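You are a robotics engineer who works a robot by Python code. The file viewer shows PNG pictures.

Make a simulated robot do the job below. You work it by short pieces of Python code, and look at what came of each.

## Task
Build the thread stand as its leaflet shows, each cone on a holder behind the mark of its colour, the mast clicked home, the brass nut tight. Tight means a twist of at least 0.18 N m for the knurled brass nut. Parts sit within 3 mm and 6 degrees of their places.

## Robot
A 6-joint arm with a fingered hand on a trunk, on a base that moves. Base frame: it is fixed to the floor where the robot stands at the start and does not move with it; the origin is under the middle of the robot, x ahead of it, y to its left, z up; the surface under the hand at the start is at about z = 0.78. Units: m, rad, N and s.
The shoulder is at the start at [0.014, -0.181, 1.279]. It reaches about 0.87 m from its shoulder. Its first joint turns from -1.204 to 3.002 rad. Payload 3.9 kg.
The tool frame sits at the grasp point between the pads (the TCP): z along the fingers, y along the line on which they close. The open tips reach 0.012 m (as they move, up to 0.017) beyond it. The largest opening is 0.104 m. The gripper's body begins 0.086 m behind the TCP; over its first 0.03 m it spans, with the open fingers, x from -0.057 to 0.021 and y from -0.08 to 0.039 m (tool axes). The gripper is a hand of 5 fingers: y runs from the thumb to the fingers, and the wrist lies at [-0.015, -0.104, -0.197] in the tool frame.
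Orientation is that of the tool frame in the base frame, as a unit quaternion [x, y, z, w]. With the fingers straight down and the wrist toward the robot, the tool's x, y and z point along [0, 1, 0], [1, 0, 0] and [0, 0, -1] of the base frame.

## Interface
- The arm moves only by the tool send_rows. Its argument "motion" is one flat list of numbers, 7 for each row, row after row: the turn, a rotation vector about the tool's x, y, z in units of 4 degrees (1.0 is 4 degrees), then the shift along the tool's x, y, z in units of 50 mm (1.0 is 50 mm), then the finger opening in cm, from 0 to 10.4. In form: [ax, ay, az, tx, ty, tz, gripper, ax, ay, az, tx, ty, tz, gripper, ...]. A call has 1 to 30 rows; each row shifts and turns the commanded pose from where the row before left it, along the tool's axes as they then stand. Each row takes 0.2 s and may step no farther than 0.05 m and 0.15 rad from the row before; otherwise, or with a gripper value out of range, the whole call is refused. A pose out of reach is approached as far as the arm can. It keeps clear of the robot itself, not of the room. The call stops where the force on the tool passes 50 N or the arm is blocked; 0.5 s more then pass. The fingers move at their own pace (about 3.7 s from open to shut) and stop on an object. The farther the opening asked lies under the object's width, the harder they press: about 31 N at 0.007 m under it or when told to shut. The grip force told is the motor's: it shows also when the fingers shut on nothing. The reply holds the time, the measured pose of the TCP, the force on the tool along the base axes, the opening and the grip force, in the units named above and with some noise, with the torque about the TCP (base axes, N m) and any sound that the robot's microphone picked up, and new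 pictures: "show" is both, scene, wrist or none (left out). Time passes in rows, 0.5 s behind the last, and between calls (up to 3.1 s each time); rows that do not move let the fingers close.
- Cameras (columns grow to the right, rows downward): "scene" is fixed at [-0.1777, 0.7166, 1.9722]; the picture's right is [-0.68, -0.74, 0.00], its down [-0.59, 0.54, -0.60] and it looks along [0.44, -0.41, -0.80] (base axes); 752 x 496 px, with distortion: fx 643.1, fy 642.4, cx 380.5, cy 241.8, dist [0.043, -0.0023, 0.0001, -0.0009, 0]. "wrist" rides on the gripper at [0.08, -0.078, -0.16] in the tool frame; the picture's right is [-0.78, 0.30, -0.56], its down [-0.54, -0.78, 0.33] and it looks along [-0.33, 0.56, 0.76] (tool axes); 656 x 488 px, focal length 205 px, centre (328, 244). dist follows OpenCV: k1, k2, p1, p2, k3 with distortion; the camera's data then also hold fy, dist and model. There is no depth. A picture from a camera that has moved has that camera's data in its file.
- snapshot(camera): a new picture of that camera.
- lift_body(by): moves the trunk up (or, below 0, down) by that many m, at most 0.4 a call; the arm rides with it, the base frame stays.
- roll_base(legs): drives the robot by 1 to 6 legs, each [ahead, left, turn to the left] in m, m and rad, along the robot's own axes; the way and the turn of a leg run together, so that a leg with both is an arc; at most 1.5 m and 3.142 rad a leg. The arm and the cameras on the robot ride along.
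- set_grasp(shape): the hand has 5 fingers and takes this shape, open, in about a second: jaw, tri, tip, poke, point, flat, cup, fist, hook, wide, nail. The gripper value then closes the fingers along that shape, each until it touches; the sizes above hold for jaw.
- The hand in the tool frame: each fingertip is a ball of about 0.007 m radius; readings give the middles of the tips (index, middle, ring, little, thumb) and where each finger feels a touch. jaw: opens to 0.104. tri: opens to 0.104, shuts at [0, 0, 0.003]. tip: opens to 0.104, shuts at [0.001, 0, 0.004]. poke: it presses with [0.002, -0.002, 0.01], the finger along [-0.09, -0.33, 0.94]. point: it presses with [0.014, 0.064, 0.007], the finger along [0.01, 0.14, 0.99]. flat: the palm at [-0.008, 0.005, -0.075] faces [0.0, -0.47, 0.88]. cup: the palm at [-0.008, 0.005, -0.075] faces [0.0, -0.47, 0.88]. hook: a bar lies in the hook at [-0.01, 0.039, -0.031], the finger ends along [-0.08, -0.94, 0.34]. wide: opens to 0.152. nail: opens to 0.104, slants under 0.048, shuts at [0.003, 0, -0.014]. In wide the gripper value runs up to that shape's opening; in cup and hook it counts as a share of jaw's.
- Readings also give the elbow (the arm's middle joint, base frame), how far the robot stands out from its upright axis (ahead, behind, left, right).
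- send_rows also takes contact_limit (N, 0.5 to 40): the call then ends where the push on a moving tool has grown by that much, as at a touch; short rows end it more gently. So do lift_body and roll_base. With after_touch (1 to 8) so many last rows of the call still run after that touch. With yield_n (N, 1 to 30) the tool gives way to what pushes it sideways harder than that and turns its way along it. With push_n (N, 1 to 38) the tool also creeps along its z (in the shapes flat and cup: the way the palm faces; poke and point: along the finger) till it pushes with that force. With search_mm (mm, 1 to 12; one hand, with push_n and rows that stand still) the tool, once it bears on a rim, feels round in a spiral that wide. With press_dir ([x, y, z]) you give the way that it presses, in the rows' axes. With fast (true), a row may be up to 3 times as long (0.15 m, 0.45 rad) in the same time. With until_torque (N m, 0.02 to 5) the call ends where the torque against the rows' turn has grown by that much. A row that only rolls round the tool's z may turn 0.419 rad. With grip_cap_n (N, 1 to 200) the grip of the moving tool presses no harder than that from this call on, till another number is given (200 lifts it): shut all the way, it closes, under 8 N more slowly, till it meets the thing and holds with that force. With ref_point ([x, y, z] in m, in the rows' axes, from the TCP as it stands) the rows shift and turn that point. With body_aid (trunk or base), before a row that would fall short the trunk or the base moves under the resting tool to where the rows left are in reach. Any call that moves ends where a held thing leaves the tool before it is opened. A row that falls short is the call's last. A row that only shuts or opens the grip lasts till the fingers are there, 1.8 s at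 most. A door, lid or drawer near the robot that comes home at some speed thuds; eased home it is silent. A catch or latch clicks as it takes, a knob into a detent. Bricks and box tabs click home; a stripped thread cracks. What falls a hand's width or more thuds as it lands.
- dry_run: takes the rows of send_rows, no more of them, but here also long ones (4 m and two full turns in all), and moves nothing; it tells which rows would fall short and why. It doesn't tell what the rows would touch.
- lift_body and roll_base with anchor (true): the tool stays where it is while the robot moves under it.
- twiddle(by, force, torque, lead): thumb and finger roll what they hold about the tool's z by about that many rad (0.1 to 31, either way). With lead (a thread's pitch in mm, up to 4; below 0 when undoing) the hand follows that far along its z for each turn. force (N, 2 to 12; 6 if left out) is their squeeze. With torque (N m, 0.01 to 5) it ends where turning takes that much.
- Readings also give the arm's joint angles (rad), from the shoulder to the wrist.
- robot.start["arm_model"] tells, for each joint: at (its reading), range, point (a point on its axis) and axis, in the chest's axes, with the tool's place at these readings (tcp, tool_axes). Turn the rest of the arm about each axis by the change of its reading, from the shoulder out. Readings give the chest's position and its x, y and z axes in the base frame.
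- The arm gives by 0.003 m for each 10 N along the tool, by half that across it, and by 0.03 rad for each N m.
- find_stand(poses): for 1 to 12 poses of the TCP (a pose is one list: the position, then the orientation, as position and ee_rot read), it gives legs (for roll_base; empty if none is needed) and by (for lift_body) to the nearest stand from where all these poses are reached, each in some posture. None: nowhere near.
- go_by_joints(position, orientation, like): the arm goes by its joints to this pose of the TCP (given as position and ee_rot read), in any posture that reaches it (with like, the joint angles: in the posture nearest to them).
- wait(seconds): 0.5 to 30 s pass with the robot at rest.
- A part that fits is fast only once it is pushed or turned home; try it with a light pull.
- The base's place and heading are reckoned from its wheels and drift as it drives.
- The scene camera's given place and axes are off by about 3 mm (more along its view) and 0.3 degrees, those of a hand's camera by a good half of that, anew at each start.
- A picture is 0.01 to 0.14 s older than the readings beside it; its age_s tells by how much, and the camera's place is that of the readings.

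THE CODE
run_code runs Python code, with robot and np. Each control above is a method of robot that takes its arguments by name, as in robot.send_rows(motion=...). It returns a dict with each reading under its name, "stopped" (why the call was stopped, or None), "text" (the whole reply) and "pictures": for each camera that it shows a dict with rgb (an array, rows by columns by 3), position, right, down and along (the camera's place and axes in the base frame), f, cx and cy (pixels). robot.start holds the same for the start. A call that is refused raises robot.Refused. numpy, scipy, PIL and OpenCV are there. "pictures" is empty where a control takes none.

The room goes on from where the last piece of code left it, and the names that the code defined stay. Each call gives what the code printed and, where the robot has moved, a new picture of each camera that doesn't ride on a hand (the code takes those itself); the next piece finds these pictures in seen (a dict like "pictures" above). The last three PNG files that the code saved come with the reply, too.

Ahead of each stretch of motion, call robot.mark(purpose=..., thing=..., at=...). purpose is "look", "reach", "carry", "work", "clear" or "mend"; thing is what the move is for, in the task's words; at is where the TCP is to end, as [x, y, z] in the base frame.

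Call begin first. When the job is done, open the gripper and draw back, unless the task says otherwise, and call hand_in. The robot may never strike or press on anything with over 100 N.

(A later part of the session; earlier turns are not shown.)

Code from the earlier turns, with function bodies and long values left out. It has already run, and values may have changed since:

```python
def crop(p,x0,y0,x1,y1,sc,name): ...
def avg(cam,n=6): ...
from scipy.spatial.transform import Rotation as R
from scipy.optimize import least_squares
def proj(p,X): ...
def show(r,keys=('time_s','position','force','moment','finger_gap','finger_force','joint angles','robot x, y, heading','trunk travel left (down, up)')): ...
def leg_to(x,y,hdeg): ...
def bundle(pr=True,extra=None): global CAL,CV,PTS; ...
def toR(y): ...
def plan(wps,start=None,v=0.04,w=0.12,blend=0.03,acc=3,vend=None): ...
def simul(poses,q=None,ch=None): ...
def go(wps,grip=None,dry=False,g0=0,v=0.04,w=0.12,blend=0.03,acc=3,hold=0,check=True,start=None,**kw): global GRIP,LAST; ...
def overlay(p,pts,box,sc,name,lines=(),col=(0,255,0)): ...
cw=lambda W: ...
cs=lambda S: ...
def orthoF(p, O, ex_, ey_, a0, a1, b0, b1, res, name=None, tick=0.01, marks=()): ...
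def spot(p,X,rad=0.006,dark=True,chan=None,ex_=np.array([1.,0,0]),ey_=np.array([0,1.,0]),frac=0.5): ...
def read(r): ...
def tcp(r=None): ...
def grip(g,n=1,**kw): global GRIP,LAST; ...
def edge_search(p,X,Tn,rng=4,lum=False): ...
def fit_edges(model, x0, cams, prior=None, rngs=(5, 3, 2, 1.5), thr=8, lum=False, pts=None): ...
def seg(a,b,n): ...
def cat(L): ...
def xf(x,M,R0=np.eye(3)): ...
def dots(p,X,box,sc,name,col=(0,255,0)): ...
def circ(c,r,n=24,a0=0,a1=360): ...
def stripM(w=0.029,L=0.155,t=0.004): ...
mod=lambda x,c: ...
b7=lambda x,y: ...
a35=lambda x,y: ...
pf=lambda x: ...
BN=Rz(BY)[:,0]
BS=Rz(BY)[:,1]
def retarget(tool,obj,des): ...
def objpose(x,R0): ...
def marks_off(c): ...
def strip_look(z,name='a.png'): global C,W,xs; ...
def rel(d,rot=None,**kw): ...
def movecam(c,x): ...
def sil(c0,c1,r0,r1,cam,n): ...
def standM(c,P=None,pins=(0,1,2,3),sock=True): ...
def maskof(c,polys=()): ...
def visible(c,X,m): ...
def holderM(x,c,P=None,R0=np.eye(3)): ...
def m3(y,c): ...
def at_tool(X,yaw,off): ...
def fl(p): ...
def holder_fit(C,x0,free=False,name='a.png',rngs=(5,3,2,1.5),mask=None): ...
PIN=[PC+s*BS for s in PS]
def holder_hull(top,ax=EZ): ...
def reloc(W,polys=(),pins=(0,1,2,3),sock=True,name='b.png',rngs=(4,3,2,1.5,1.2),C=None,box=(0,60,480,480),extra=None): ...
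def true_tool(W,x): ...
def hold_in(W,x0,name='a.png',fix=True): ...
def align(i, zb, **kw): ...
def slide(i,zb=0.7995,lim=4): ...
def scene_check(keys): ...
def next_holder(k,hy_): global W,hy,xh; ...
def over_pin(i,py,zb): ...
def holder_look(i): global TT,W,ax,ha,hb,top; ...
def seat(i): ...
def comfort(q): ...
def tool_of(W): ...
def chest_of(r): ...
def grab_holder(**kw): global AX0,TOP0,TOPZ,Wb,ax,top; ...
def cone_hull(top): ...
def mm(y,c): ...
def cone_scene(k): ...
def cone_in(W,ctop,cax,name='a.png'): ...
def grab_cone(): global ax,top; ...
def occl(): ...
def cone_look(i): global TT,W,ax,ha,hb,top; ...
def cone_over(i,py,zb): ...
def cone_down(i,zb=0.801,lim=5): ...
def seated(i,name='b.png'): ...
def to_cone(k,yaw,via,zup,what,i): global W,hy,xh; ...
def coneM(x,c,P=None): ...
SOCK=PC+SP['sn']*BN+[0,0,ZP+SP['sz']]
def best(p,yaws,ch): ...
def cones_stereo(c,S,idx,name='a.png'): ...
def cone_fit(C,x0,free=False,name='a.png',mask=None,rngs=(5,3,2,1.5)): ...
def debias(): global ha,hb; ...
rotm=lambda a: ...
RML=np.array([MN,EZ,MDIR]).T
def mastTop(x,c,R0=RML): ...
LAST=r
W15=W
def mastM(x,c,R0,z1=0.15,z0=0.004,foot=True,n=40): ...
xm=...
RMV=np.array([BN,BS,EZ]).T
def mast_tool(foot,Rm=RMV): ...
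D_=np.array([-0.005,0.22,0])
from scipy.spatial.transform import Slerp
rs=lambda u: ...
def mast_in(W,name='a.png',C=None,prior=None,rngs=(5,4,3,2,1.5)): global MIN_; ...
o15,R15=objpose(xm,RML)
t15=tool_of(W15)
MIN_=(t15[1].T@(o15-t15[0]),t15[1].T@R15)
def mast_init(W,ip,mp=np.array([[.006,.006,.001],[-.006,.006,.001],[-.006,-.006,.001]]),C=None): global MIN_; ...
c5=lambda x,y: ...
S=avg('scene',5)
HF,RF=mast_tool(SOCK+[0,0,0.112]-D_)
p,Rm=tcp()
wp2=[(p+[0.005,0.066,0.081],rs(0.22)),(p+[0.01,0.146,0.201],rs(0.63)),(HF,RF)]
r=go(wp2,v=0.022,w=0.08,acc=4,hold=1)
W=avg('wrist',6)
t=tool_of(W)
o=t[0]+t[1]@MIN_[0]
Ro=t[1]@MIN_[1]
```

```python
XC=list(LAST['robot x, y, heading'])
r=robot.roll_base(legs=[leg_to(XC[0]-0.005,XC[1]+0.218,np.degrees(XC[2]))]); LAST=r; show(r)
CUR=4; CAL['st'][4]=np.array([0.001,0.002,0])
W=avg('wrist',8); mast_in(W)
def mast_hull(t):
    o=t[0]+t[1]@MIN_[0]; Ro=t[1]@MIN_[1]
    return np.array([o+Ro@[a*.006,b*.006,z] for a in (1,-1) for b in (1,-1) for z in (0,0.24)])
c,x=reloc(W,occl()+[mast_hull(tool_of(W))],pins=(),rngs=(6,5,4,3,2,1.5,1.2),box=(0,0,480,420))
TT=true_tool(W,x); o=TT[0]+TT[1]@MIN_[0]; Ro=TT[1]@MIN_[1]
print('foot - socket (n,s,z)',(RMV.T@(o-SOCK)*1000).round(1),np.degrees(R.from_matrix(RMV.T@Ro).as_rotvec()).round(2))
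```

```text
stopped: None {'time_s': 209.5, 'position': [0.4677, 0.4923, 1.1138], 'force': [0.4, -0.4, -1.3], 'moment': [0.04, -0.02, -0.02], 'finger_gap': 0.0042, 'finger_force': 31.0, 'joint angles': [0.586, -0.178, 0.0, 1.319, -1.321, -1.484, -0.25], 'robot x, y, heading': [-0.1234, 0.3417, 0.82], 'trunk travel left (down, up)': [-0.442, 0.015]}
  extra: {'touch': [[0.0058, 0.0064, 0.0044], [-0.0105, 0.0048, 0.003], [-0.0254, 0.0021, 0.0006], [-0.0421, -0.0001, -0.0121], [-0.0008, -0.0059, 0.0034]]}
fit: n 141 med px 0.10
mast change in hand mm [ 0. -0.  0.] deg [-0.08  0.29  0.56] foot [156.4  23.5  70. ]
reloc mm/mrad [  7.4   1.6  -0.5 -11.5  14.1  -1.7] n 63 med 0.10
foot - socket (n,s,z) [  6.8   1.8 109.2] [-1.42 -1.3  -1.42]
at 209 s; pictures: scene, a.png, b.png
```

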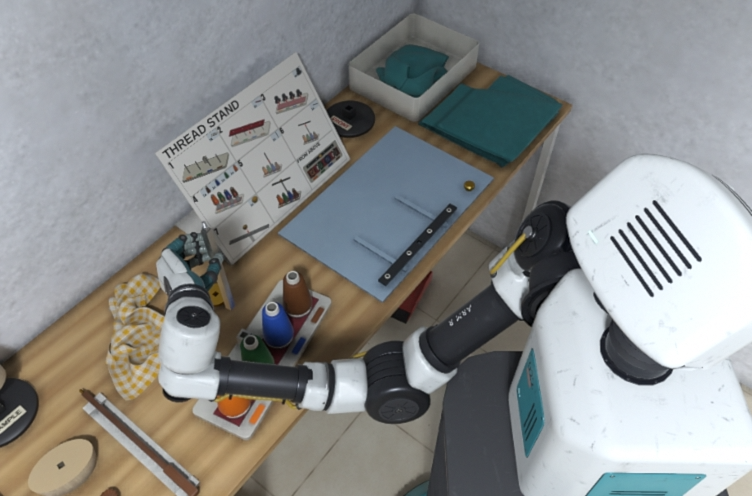

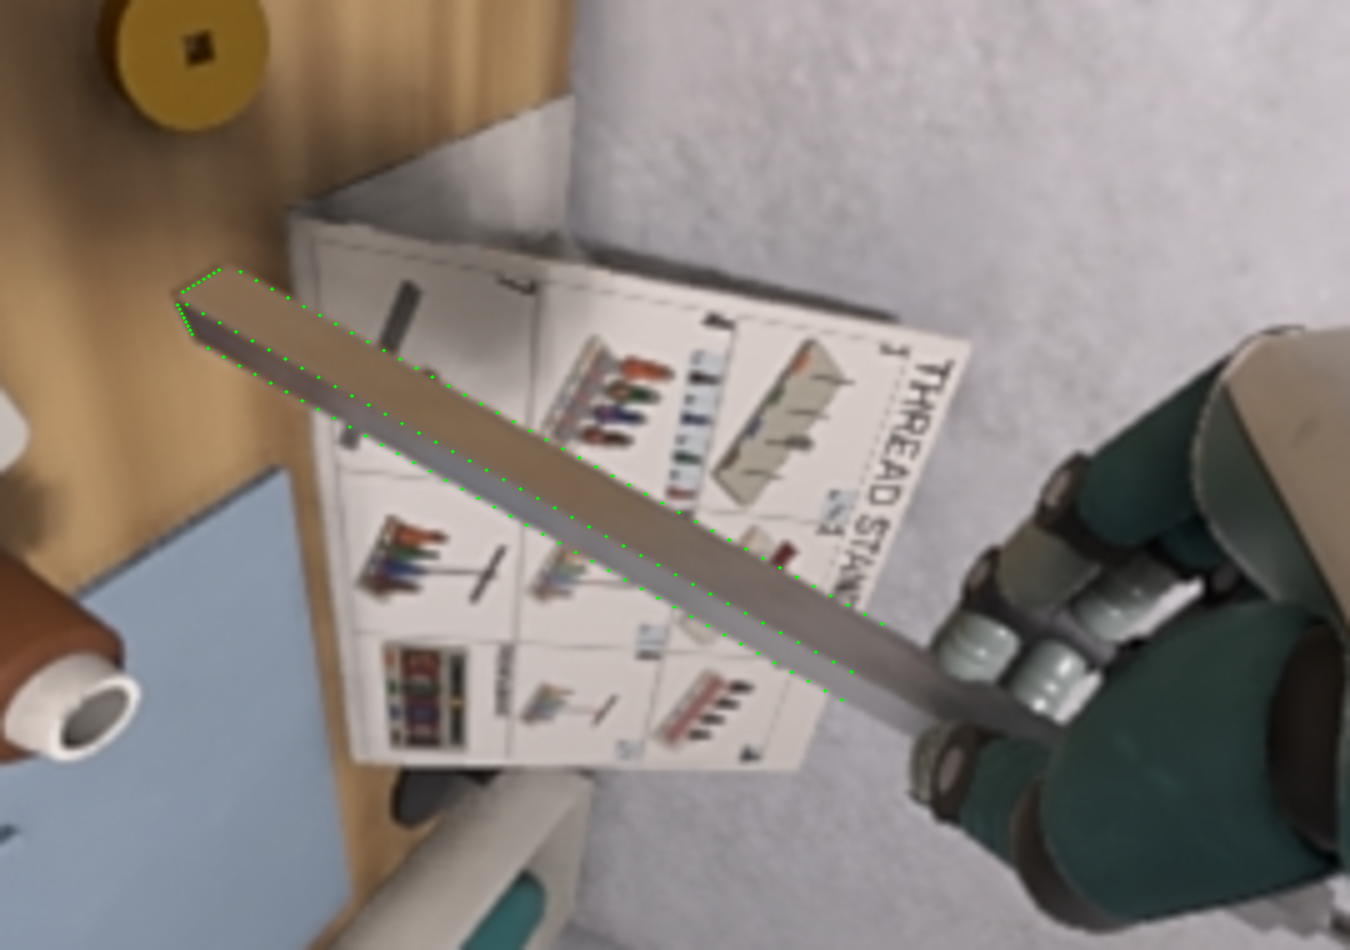

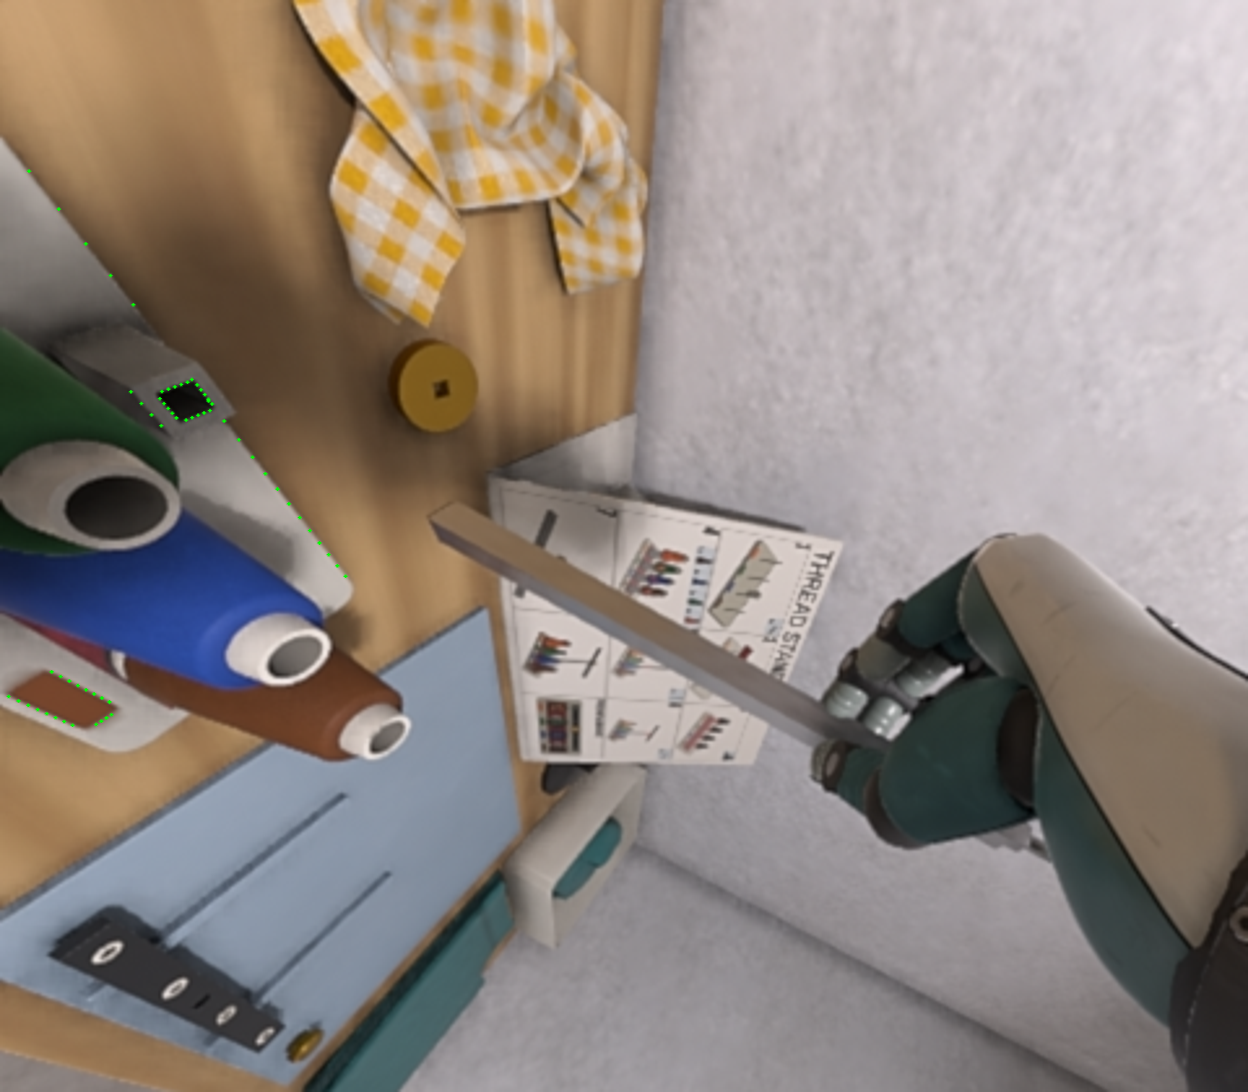

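```python
def reloc2(W,name='b.png',x0=None,box=(0,60,260,420),sc=3.5,rngs=(3,2,1.5,1.2)):
    C=cw(W); t=tool_of(W); x=np.zeros(6) if x0 is None else np.array(x0)
    for rg in rngs:
        c=movecam(C,x); tt=true_tool(W,x)
        m=maskof(c,occl()+[mast_hull(tt)]); X,Tn=standM(c,pins=()); v=visible(c,X,m)
        rings=cat([circ(PIN[j]+[0,0,0.9148],0.009,14) for j in range(4)])
        w=np.r_[np.ones(v.sum()),0.3*np.ones(len(rings[0]))]; X,Tn=cat([(X[v],Tn[v]),rings])
        e,n,st=edge_search(c,X,Tn,rng=rg,lum=True)
        P_=[];U_=[]
        for k,rad,dk in (('disc',0.012,True),('eye1',0.01,False),('eye2',0.01,False),('eye3',0.01,False),('eye4',0.01,False)):
            u=proj(c,PTS[k])
            if 10<u[0]<640 and 10<u[1]<478 and visible(c,PTS[k][None],m)[0]: P_.append(PTS[k]); U_.append(spot(c,PTS[k],rad=rad,dark=dk)[1])
        P_=np.array(P_).reshape(-1,3);U_=np.array(U_).reshape(-1,2)
        f=lambda y:np.r_[((proj(movecam(C,y),X)-e)*n).sum(1)*(st>6)*w,(proj(movecam(C,y),P_)-U_).ravel(),np.tile(y/[.004,.004,.002,.003,.003,.006]*0.1,16)]
        s=least_squares(f,x,loss='soft_l1',f_scale=0.3,x_scale=0.001); x=s.x
    c=movecam(C,x); print('reloc mm/mrad',(x*1000).round(1),'pts',(proj(c,P_)-U_).round(1).tolist())
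    if name: dots(c,np.vstack([X[st>6],P_]),box,sc,name)
    return c,x
c,x=reloc2(W,rngs=(5,4,3,2,1.5,1.2))
TT=true_tool(W,x); o=TT[0]+TT[1]@MIN_[0]; Ro=TT[1]@MIN_[1]
print('foot - socket (n,s,z)',(RMV.T@(o-SOCK)*1000).round(1),np.degrees(R.from_matrix(RMV.T@Ro).as_rotvec()).round(2))
S=avg('scene',5); dots(cs(S),np.vstack([mastM(np.r_[o,0,0,0],cs(S),Ro,z1=0.24,n=14)[0],o+0.258*Ro[:,2]]),(160,205,280,325),9,'a.png');
```

```text
reloc mm/mrad [ 4.3 -0.4 -0.9 -2.8  2.5 -4.4] pts [[0.8, 0.6], [-0.4, 0.3], [-0.1, 0.2], [-0.1, -0.0], [0.5, -0.4]]
foot - socket (n,s,z) [  5.    1.5 109.4] [-1.2  -2.1  -1.59]
at 209 s; pictures: b.png, a.png
```

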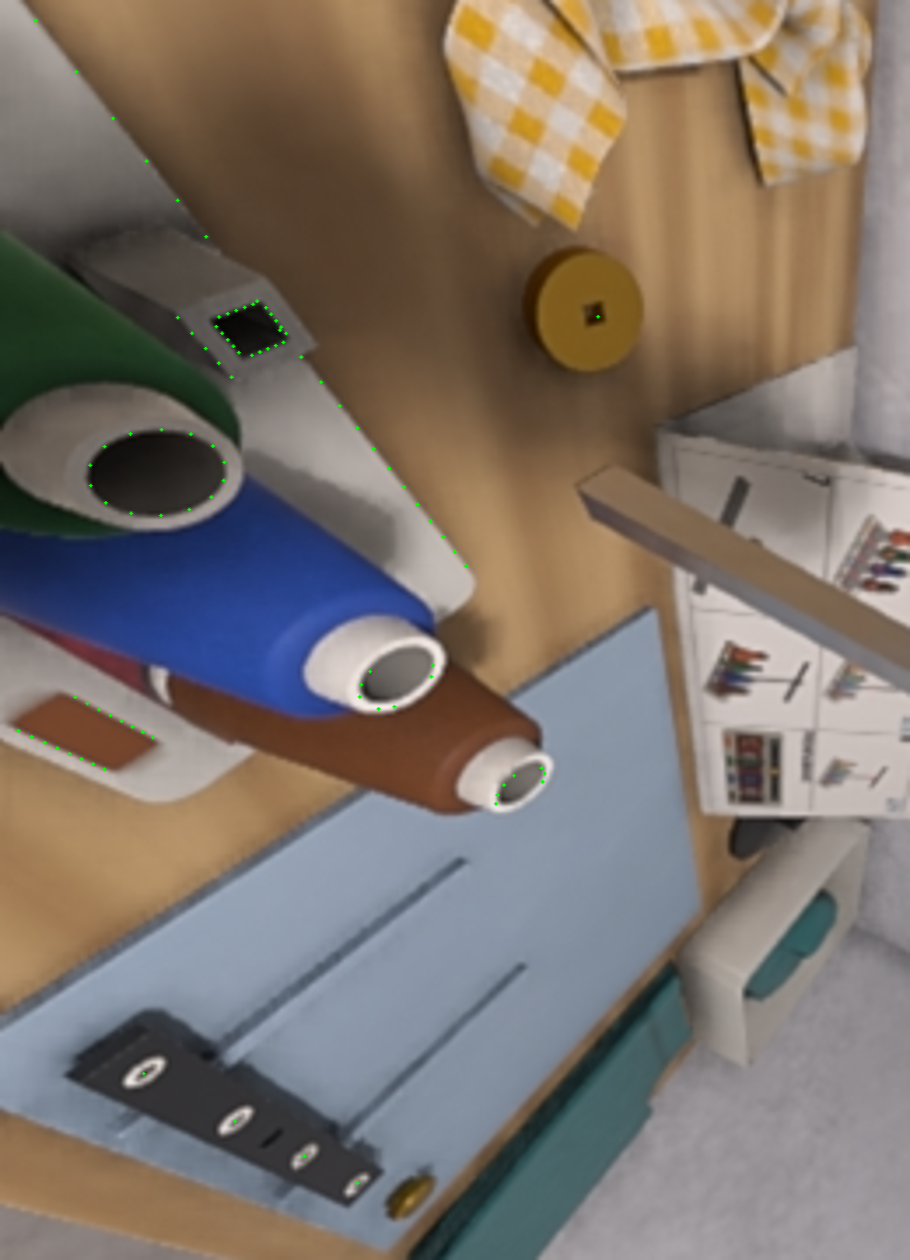

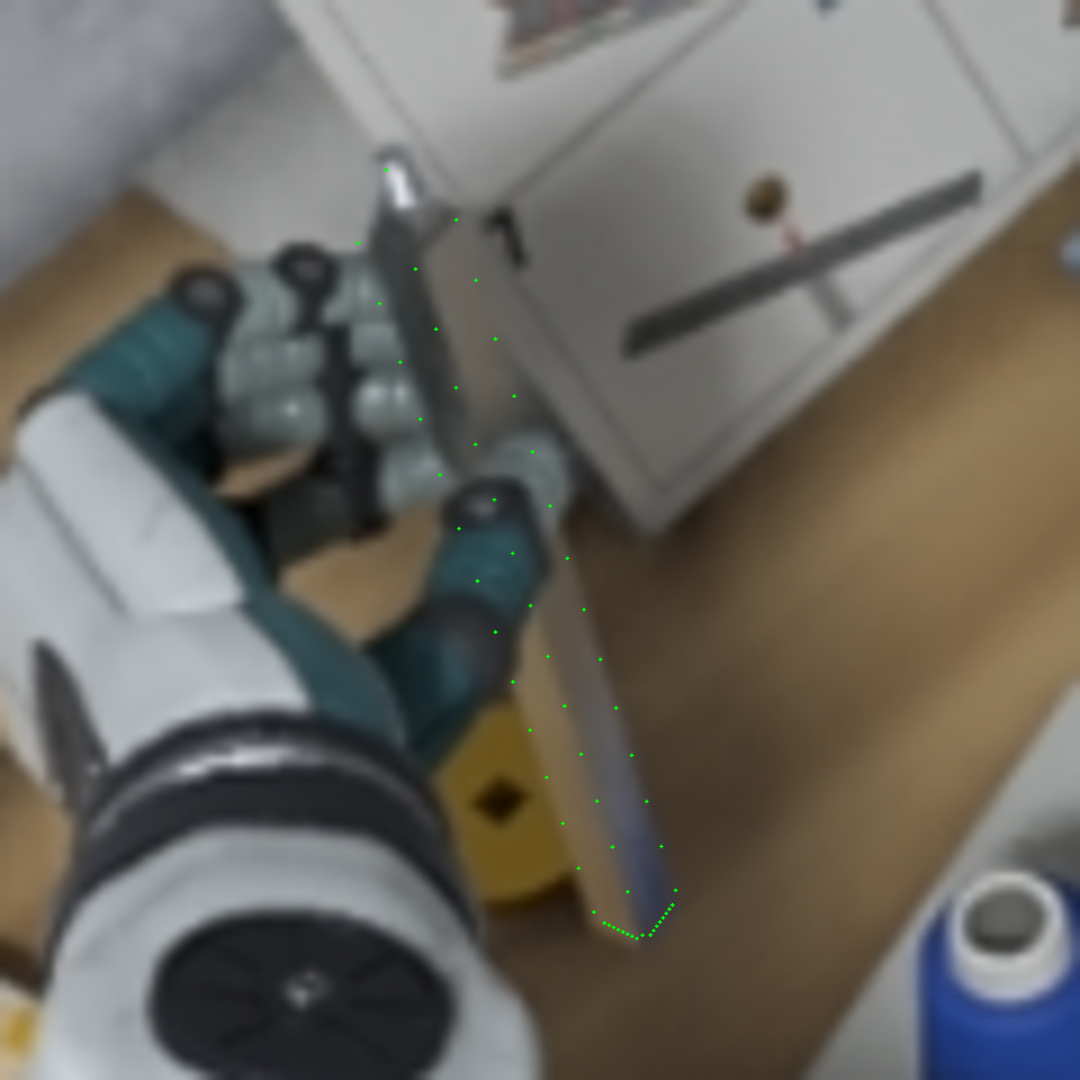

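```python
pt,Rt=mast_tool(SOCK+[0,0,0.010])
robot.mark(purpose='carry',thing='mast',at=[float(v) for v in mast_tool(SOCK-[0,0,0.034])[0]])
r=go([(pt,Rt)],start=TT,v=0.02,w=0.05)
W=avg('wrist',4); S=avg('scene',4)
mast_in(W); c,x=reloc2(W,x0=x); TT=true_tool(W,x)
foot=TT[0]+TT[1]@MIN_[0]; Rm_=TT[1]@MIN_[1]
print('foot-sock',(RMV.T@(foot-SOCK)*1000).round(1),'rot',np.degrees(RMV.T@R.from_matrix(Rm_@RMV.T).as_rotvec()).round(2))
u=proj(c,SOCK); crop(W,int(u[0]-40),int(u[1]-35),int(u[0]+40),int(u[1]+35),10,'c.png')
```

```text
rows 8 err 0.0000 min [ 0.49 -0.18  0.    1.16 -1.32 -1.48 -0.25] max [ 0.59 -0.13  0.    1.32 -1.27 -1.38 -0.04] dq 0.04 end [ 0.49 -0.13  0.    1.16 -1.27 -1.38 -0.04]
stopped: None {'time_s': 211.4, 'position': [0.4716, 0.4884, 1.014], 'force': [-0.9, -0.5, -0.9], 'moment': [0.01, -0.01, 0.01], 'finger_gap': 0.0042, 'finger_force': 30.8, 'joint angles': [0.483, -0.145, 0.0, 1.175, -1.286, -1.384, -0.045], 'robot x, y, heading': [-0.1235, 0.3416, 0.82], 'trunk travel left (down, up)': [-0.442, 0.015]}
  extra: {'touch': [[0.0047, 0.0071, 0.0051], [-0.0092, 0.0058, 0.0034], [-0.0272, 0.0024, -0.0002], [-0.041, -0.0002, -0.0134], [0.0, -0.006, 0.0024]], "joints allow a turn about the tool's z of": [1.222, -1.745]}
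  off target mm [-3.1 -0.3  0.6] deg [ 0.14 -0.27  0.26]
fit: n 138 med px 0.10
mast change in hand mm [ 0.02 -0.    0.01] deg [-0.13 -0.04  1.24] foot [156.3  23.6  70.3]
reloc mm/mrad [ 2.5  0.8 -0.4 -3.3  0.5 -4.4] pts [[0.6, 0.8], [-0.6, 0.3], [-0.4, 0.2], [-0.0, -0.4], [-0.1, -0.4]]
foot-sock [-0.3 -0.6 10.6] rot [-0.28 -0.24  1.25]
at 211 s; pictures: scene, a.png, b.png, c.png
```

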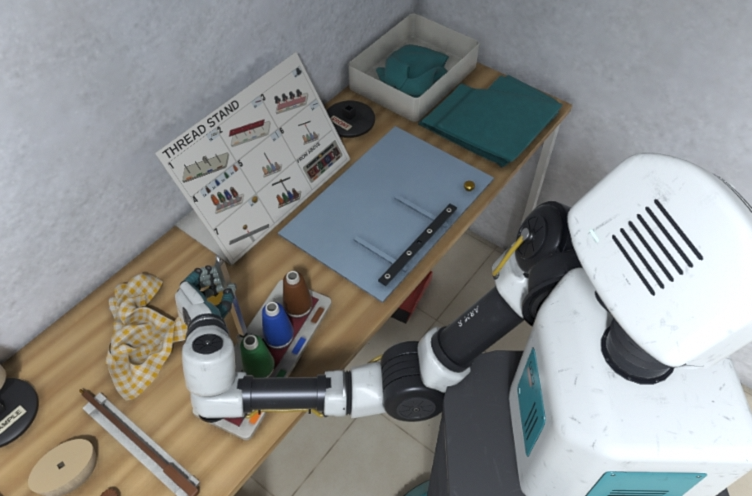

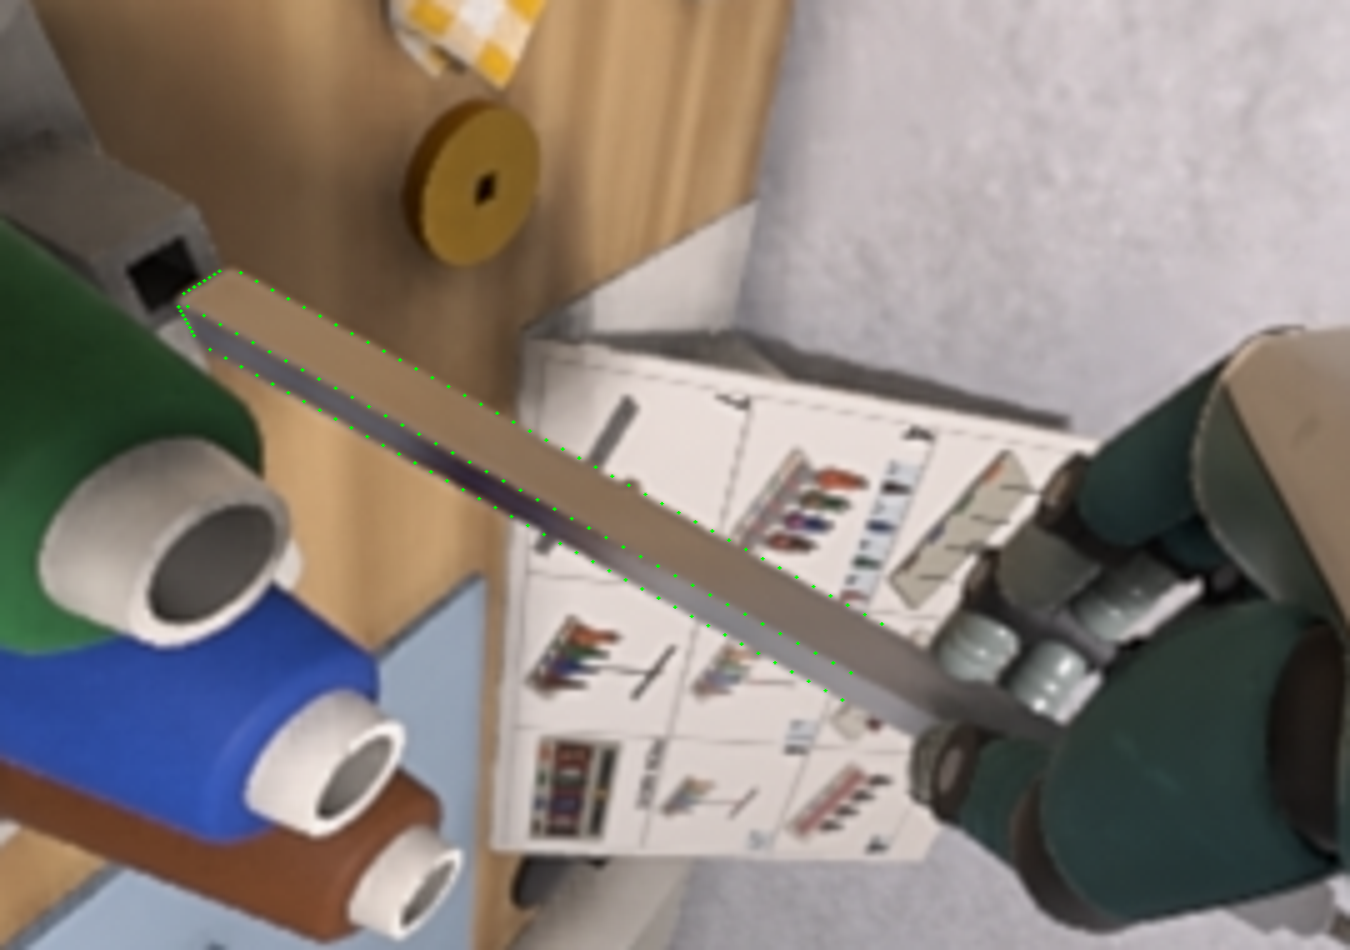

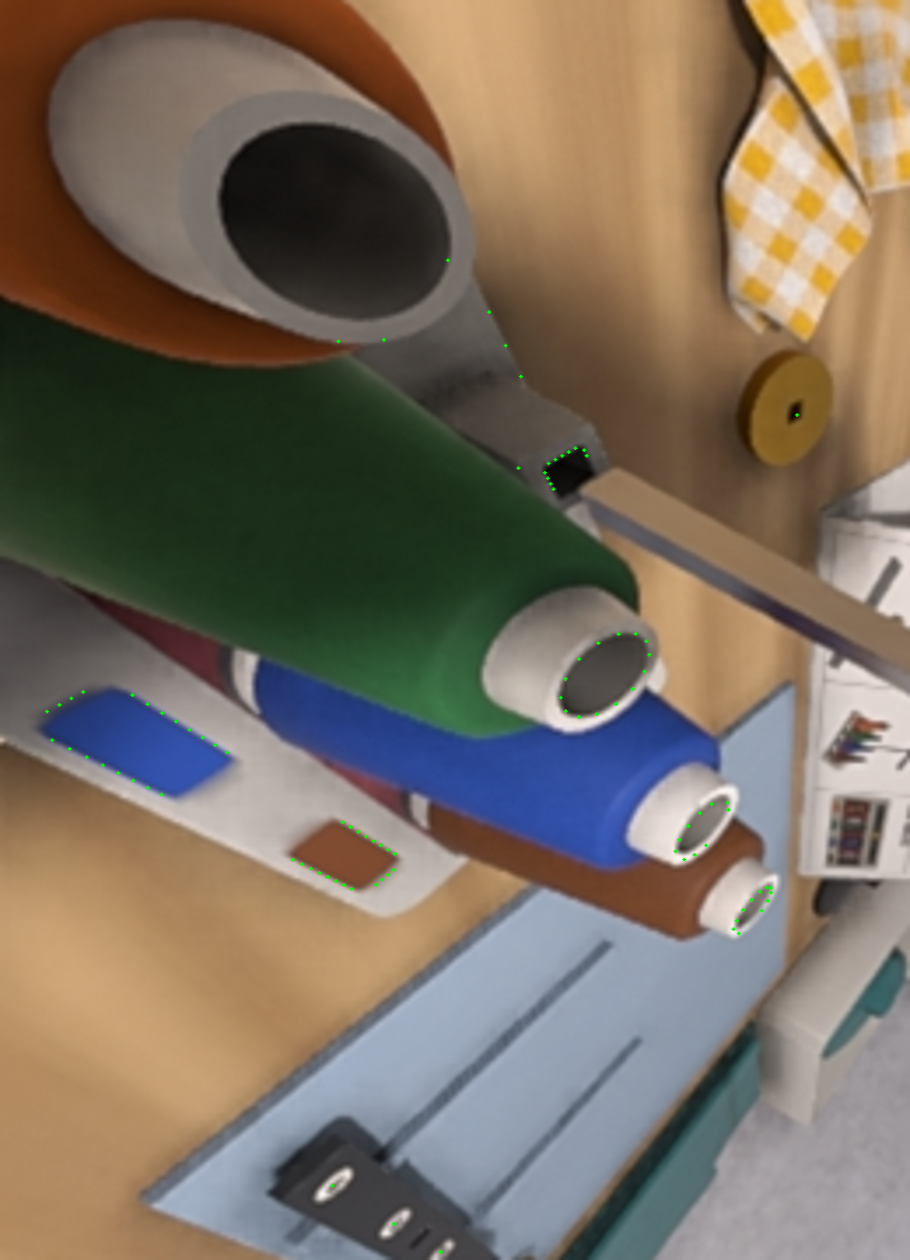

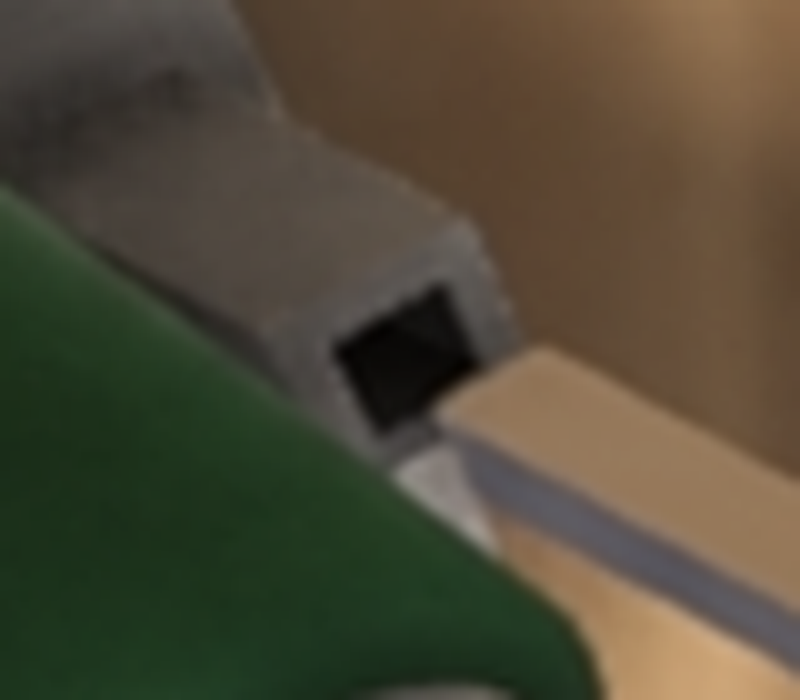

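```python
Cs=cs(S)
o=foot; pts=[]
for sx in (-1,1):
    for sy in (-1,1):
        for h in np.linspace(0,0.24,25): pts.append(o+Rm_@np.array([sx*.006,sy*.006,h]))
pts.append(o+Rm_@np.array([0,0,0.258]))
dots(Cs,np.array(pts),(195,245,285,365),10,'a.png')
crop(S,195,245,285,365,10,'b.png')
print(cw(W)['position'])
```

```text
[0.3201 0.6119 1.0093]
at 211 s; pictures: a.png, b.png
```

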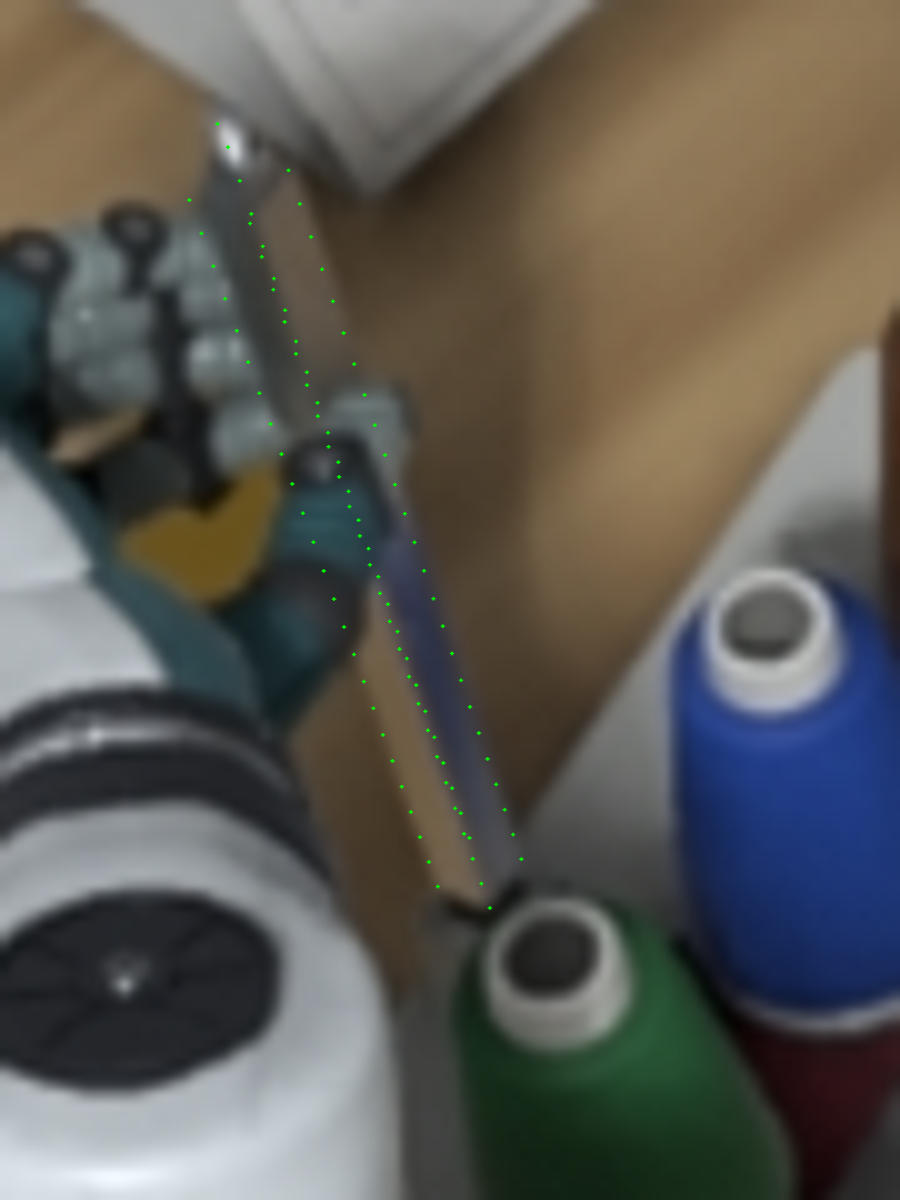

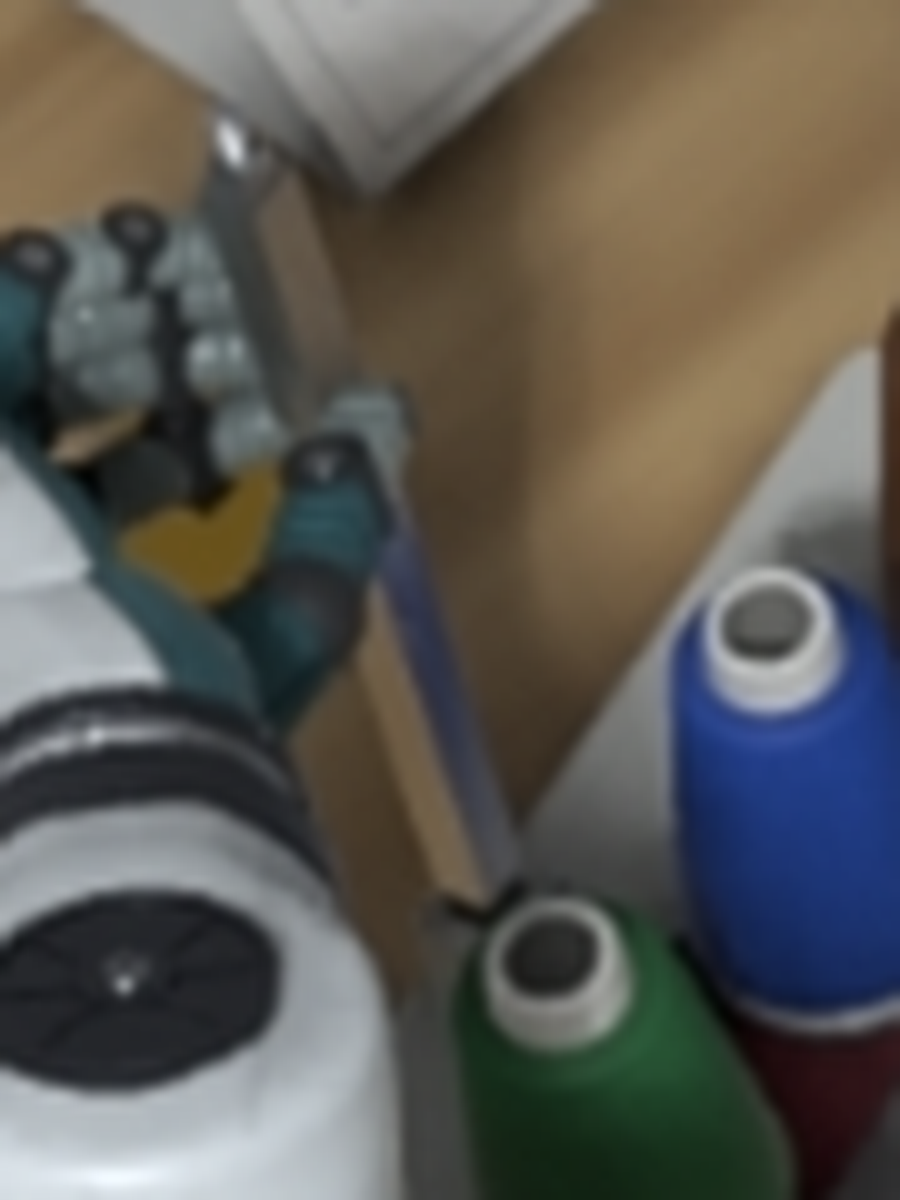

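```python
Rdes=R.from_rotvec(np.radians(RMV@np.array([-0.25,0,0.5]))).as_matrix()@RMV
p1,R1=mast_tool(SOCK+[0,0,0.003],Rdes); p2,R2=mast_tool(SOCK-[0,0,0.036],Rdes)
r=go([(p1,R1),(p2,R2)],start=TT,v=0.003,w=0.02,blend=0.002,acc=1,contact_limit=5,check=False)
print(r['text'])
W=avg('wrist',4); S=avg('scene',4)
c,x=reloc2(W,x0=x); TT=true_tool(W,x)
foot=TT[0]+TT[1]@MIN_[0]; Rm_=TT[1]@MIN_[1]
print('foot-sock',(RMV.T@(foot-SOCK)*1000).round(1),'rot',np.degrees(RMV.T@R.from_matrix(Rm_@RMV.T).as_rotvec()).round(2))
u=proj(c,SOCK); crop(W,int(u[0]-40),int(u[1]-35),int(u[0]+40),int(u[1]+35),10,'c.png')
```

```text
stopped: stopped in row 8: the force on the tool changed by as much as was asked; the commanded pose now lies on the row's line, as far along as the tool got {'time_s': 213.4, 'position': [0.4733, 0.4899, 1.0013], 'force': [-0.7, 0.1, -1.0], 'moment': [-0.01, -0.01, 0.0], 'finger_gap': 0.0042, 'finger_force': 31.2, 'joint angles': [0.492, -0.138, 0.0, 1.121, -1.29, -1.377, 0.003], 'robot x, y, heading': [-0.1235, 0.3416, 0.82], 'trunk travel left (down, up)': [-0.442, 0.015]}
  extra: {'touch': [[0.0048, 0.0071, 0.0039], [-0.0093, 0.0045, 0.003], [-0.0259, 0.0016, -0.0005], [-0.0434, 0.0009, -0.0125], [-0.0023, -0.0058, 0.0028]], "joints allow a turn about the tool's z of": [1.047, -1.745], 'stopped in row 8': "the force on the tool changed by as much as was asked; the commanded pose now lies on the row's line, as far along as the tool got"}
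  off target mm [-0.9  0.4 34.2] deg [ 0.36 -0.36  0.37]
time_s: 213.4
position: [0.4733, 0.4899, 1.0013]
ee_rot: [0.406, 0.723, -0.339, 0.445]
force: [-0.7, 0.1, -1.0]
moment: [-0.01, -0.01, 0.0]
finger_gap: 0.0042
finger_force: 31.2
shape: jaw
fingertips: [[0.0048, 0.0115, 0.0038], [-0.0103, 0.0091, 0.0034], [-0.0281, 0.0066, 0.0015], [-0.0428, 0.0047, -0.0135], [-0.0009, -0.0107, 0.0026]]
touch: [[0.0048, 0.0071, 0.0039], [-0.0093, 0.0045, 0.003], [-0.0259, 0.0016, -0.0005], [-0.0434, 0.0009, -0.0125], [-0.0023, -0.0058, 0.0028]]
joint angles: [0.492, -0.138, 0.0, 1.121, -1.29, -1.377, 0.003]
elbow: [0.101, 0.3873, 1.0632]
joints allow a turn about the tool's z of: [1.047, -1.745]
trunk travel left (down, up): [-0.442, 0.015]
robot x, y, heading: [-0.1235, 0.3416, 0.82]
stands out: [0.591, 0.308, 0.292, 0.362]
chest position: [-0.1442, 0.3195, 1.34]
chest axes: [[0.6819, 0.7314, -0.0027], [-0.7314, 0.6819, 0.002], [0.0033, 0.0006, 1.0]]
stopped in row 8: the force on the tool changed by as much as was asked; the commanded pose now lies on the row's line, as far along as the tool got
reloc mm/mrad [ 2.6  0.5 -0.8 -4.1 -1.6 -2.2] pts [[0.1, 0.6], [-0.5, 0.2], [-0.5, 0.2], [-0.4, -0.0], [-0.0, -0.4]]
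foot-sock [ 3.  -0.2 -1.9] rot [-0.3  -0.47  0.74]
at 213 s; pictures: scene, b.png, c.png
```

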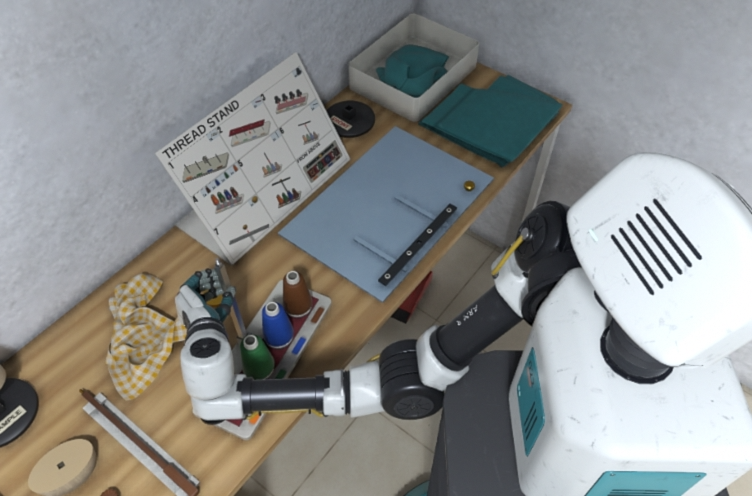

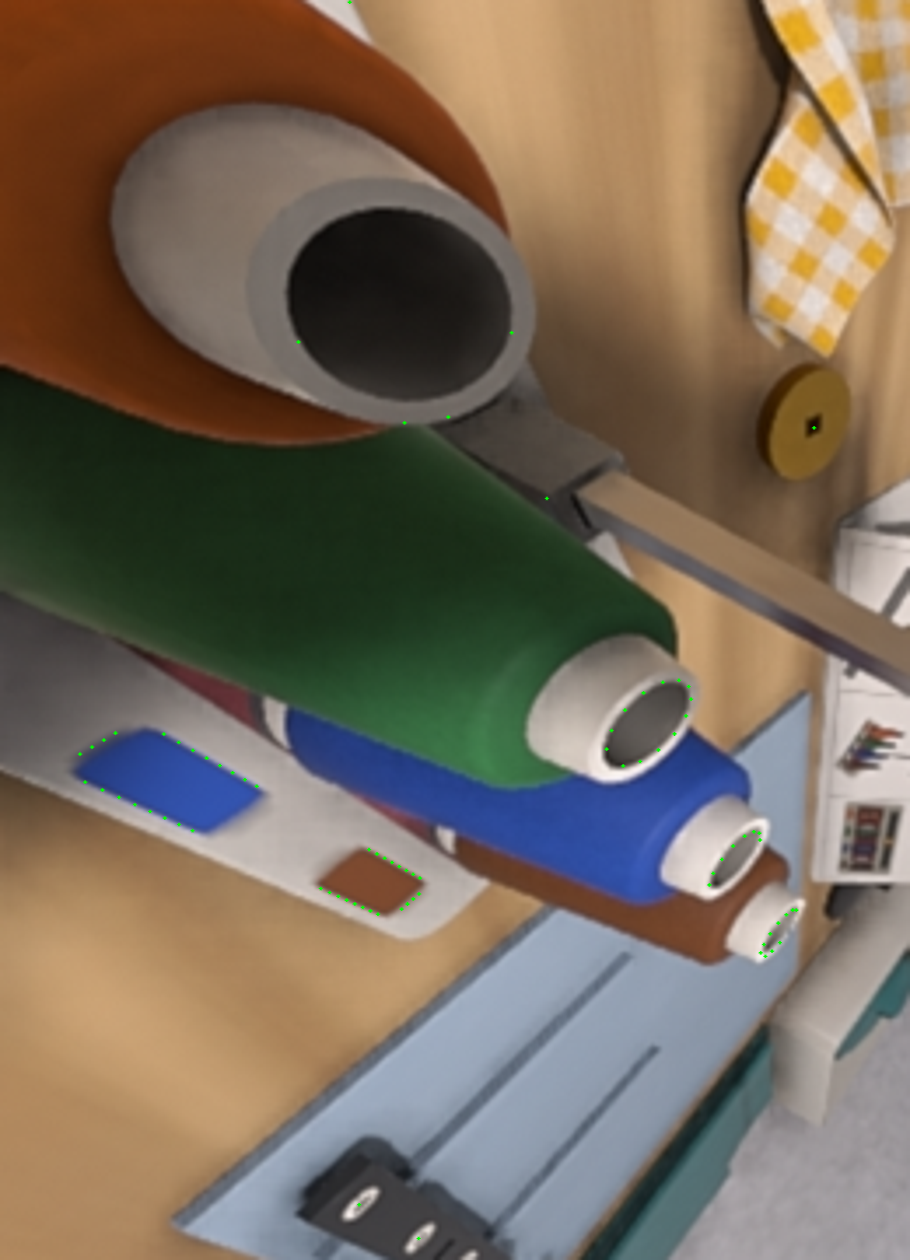

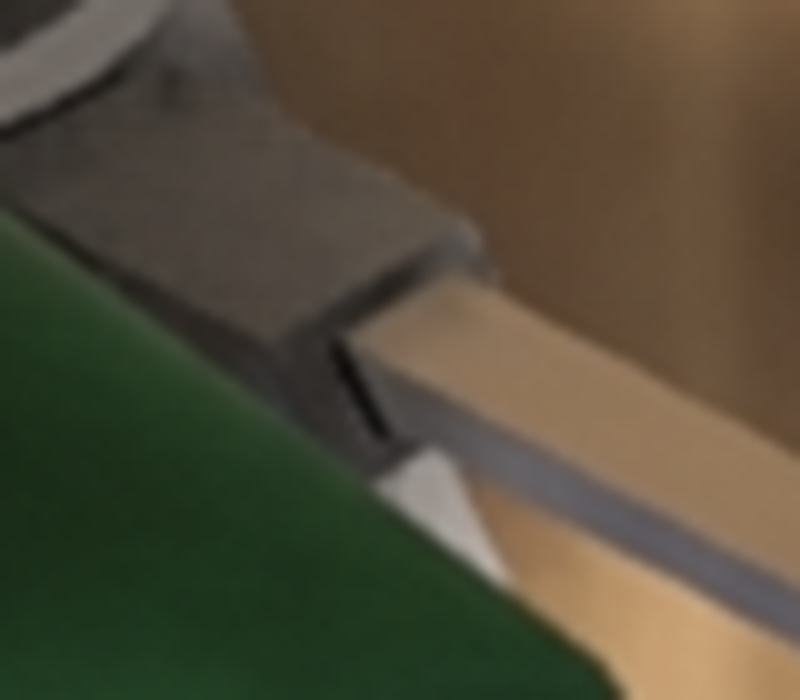

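```python
MIN0=MIN_
mast_in(W,prior=np.array([.0001,.0001,.003,.03,.03,.01]))
foot=TT[0]+TT[1]@MIN_[0]; Rm_=TT[1]@MIN_[1]
print('foot-sock',(RMV.T@(foot-SOCK)*1000).round(1),'rot',np.degrees(RMV.T@R.from_matrix(Rm_@RMV.T).as_rotvec()).round(2))
W=avg('wrist',8)
orthoF(movecam(cw(W),x),SOCK,-BS,BN,-0.025,0.025,-0.025,0.025,0.00006,'b.png')
crop(S,195,245,285,365,10,'c.png')
```

```text
fit: n 137 med px 0.10
mast change in hand mm [-0.12 -0.26  2.56] deg [0.91 0.77 0.35] foot [155.1  21.1  67.1]
foot-sock [0.6 2.2 0.7] rot [0.61 0.31 1.09]
at 213 s; pictures: a.png, b.png, c.png
```

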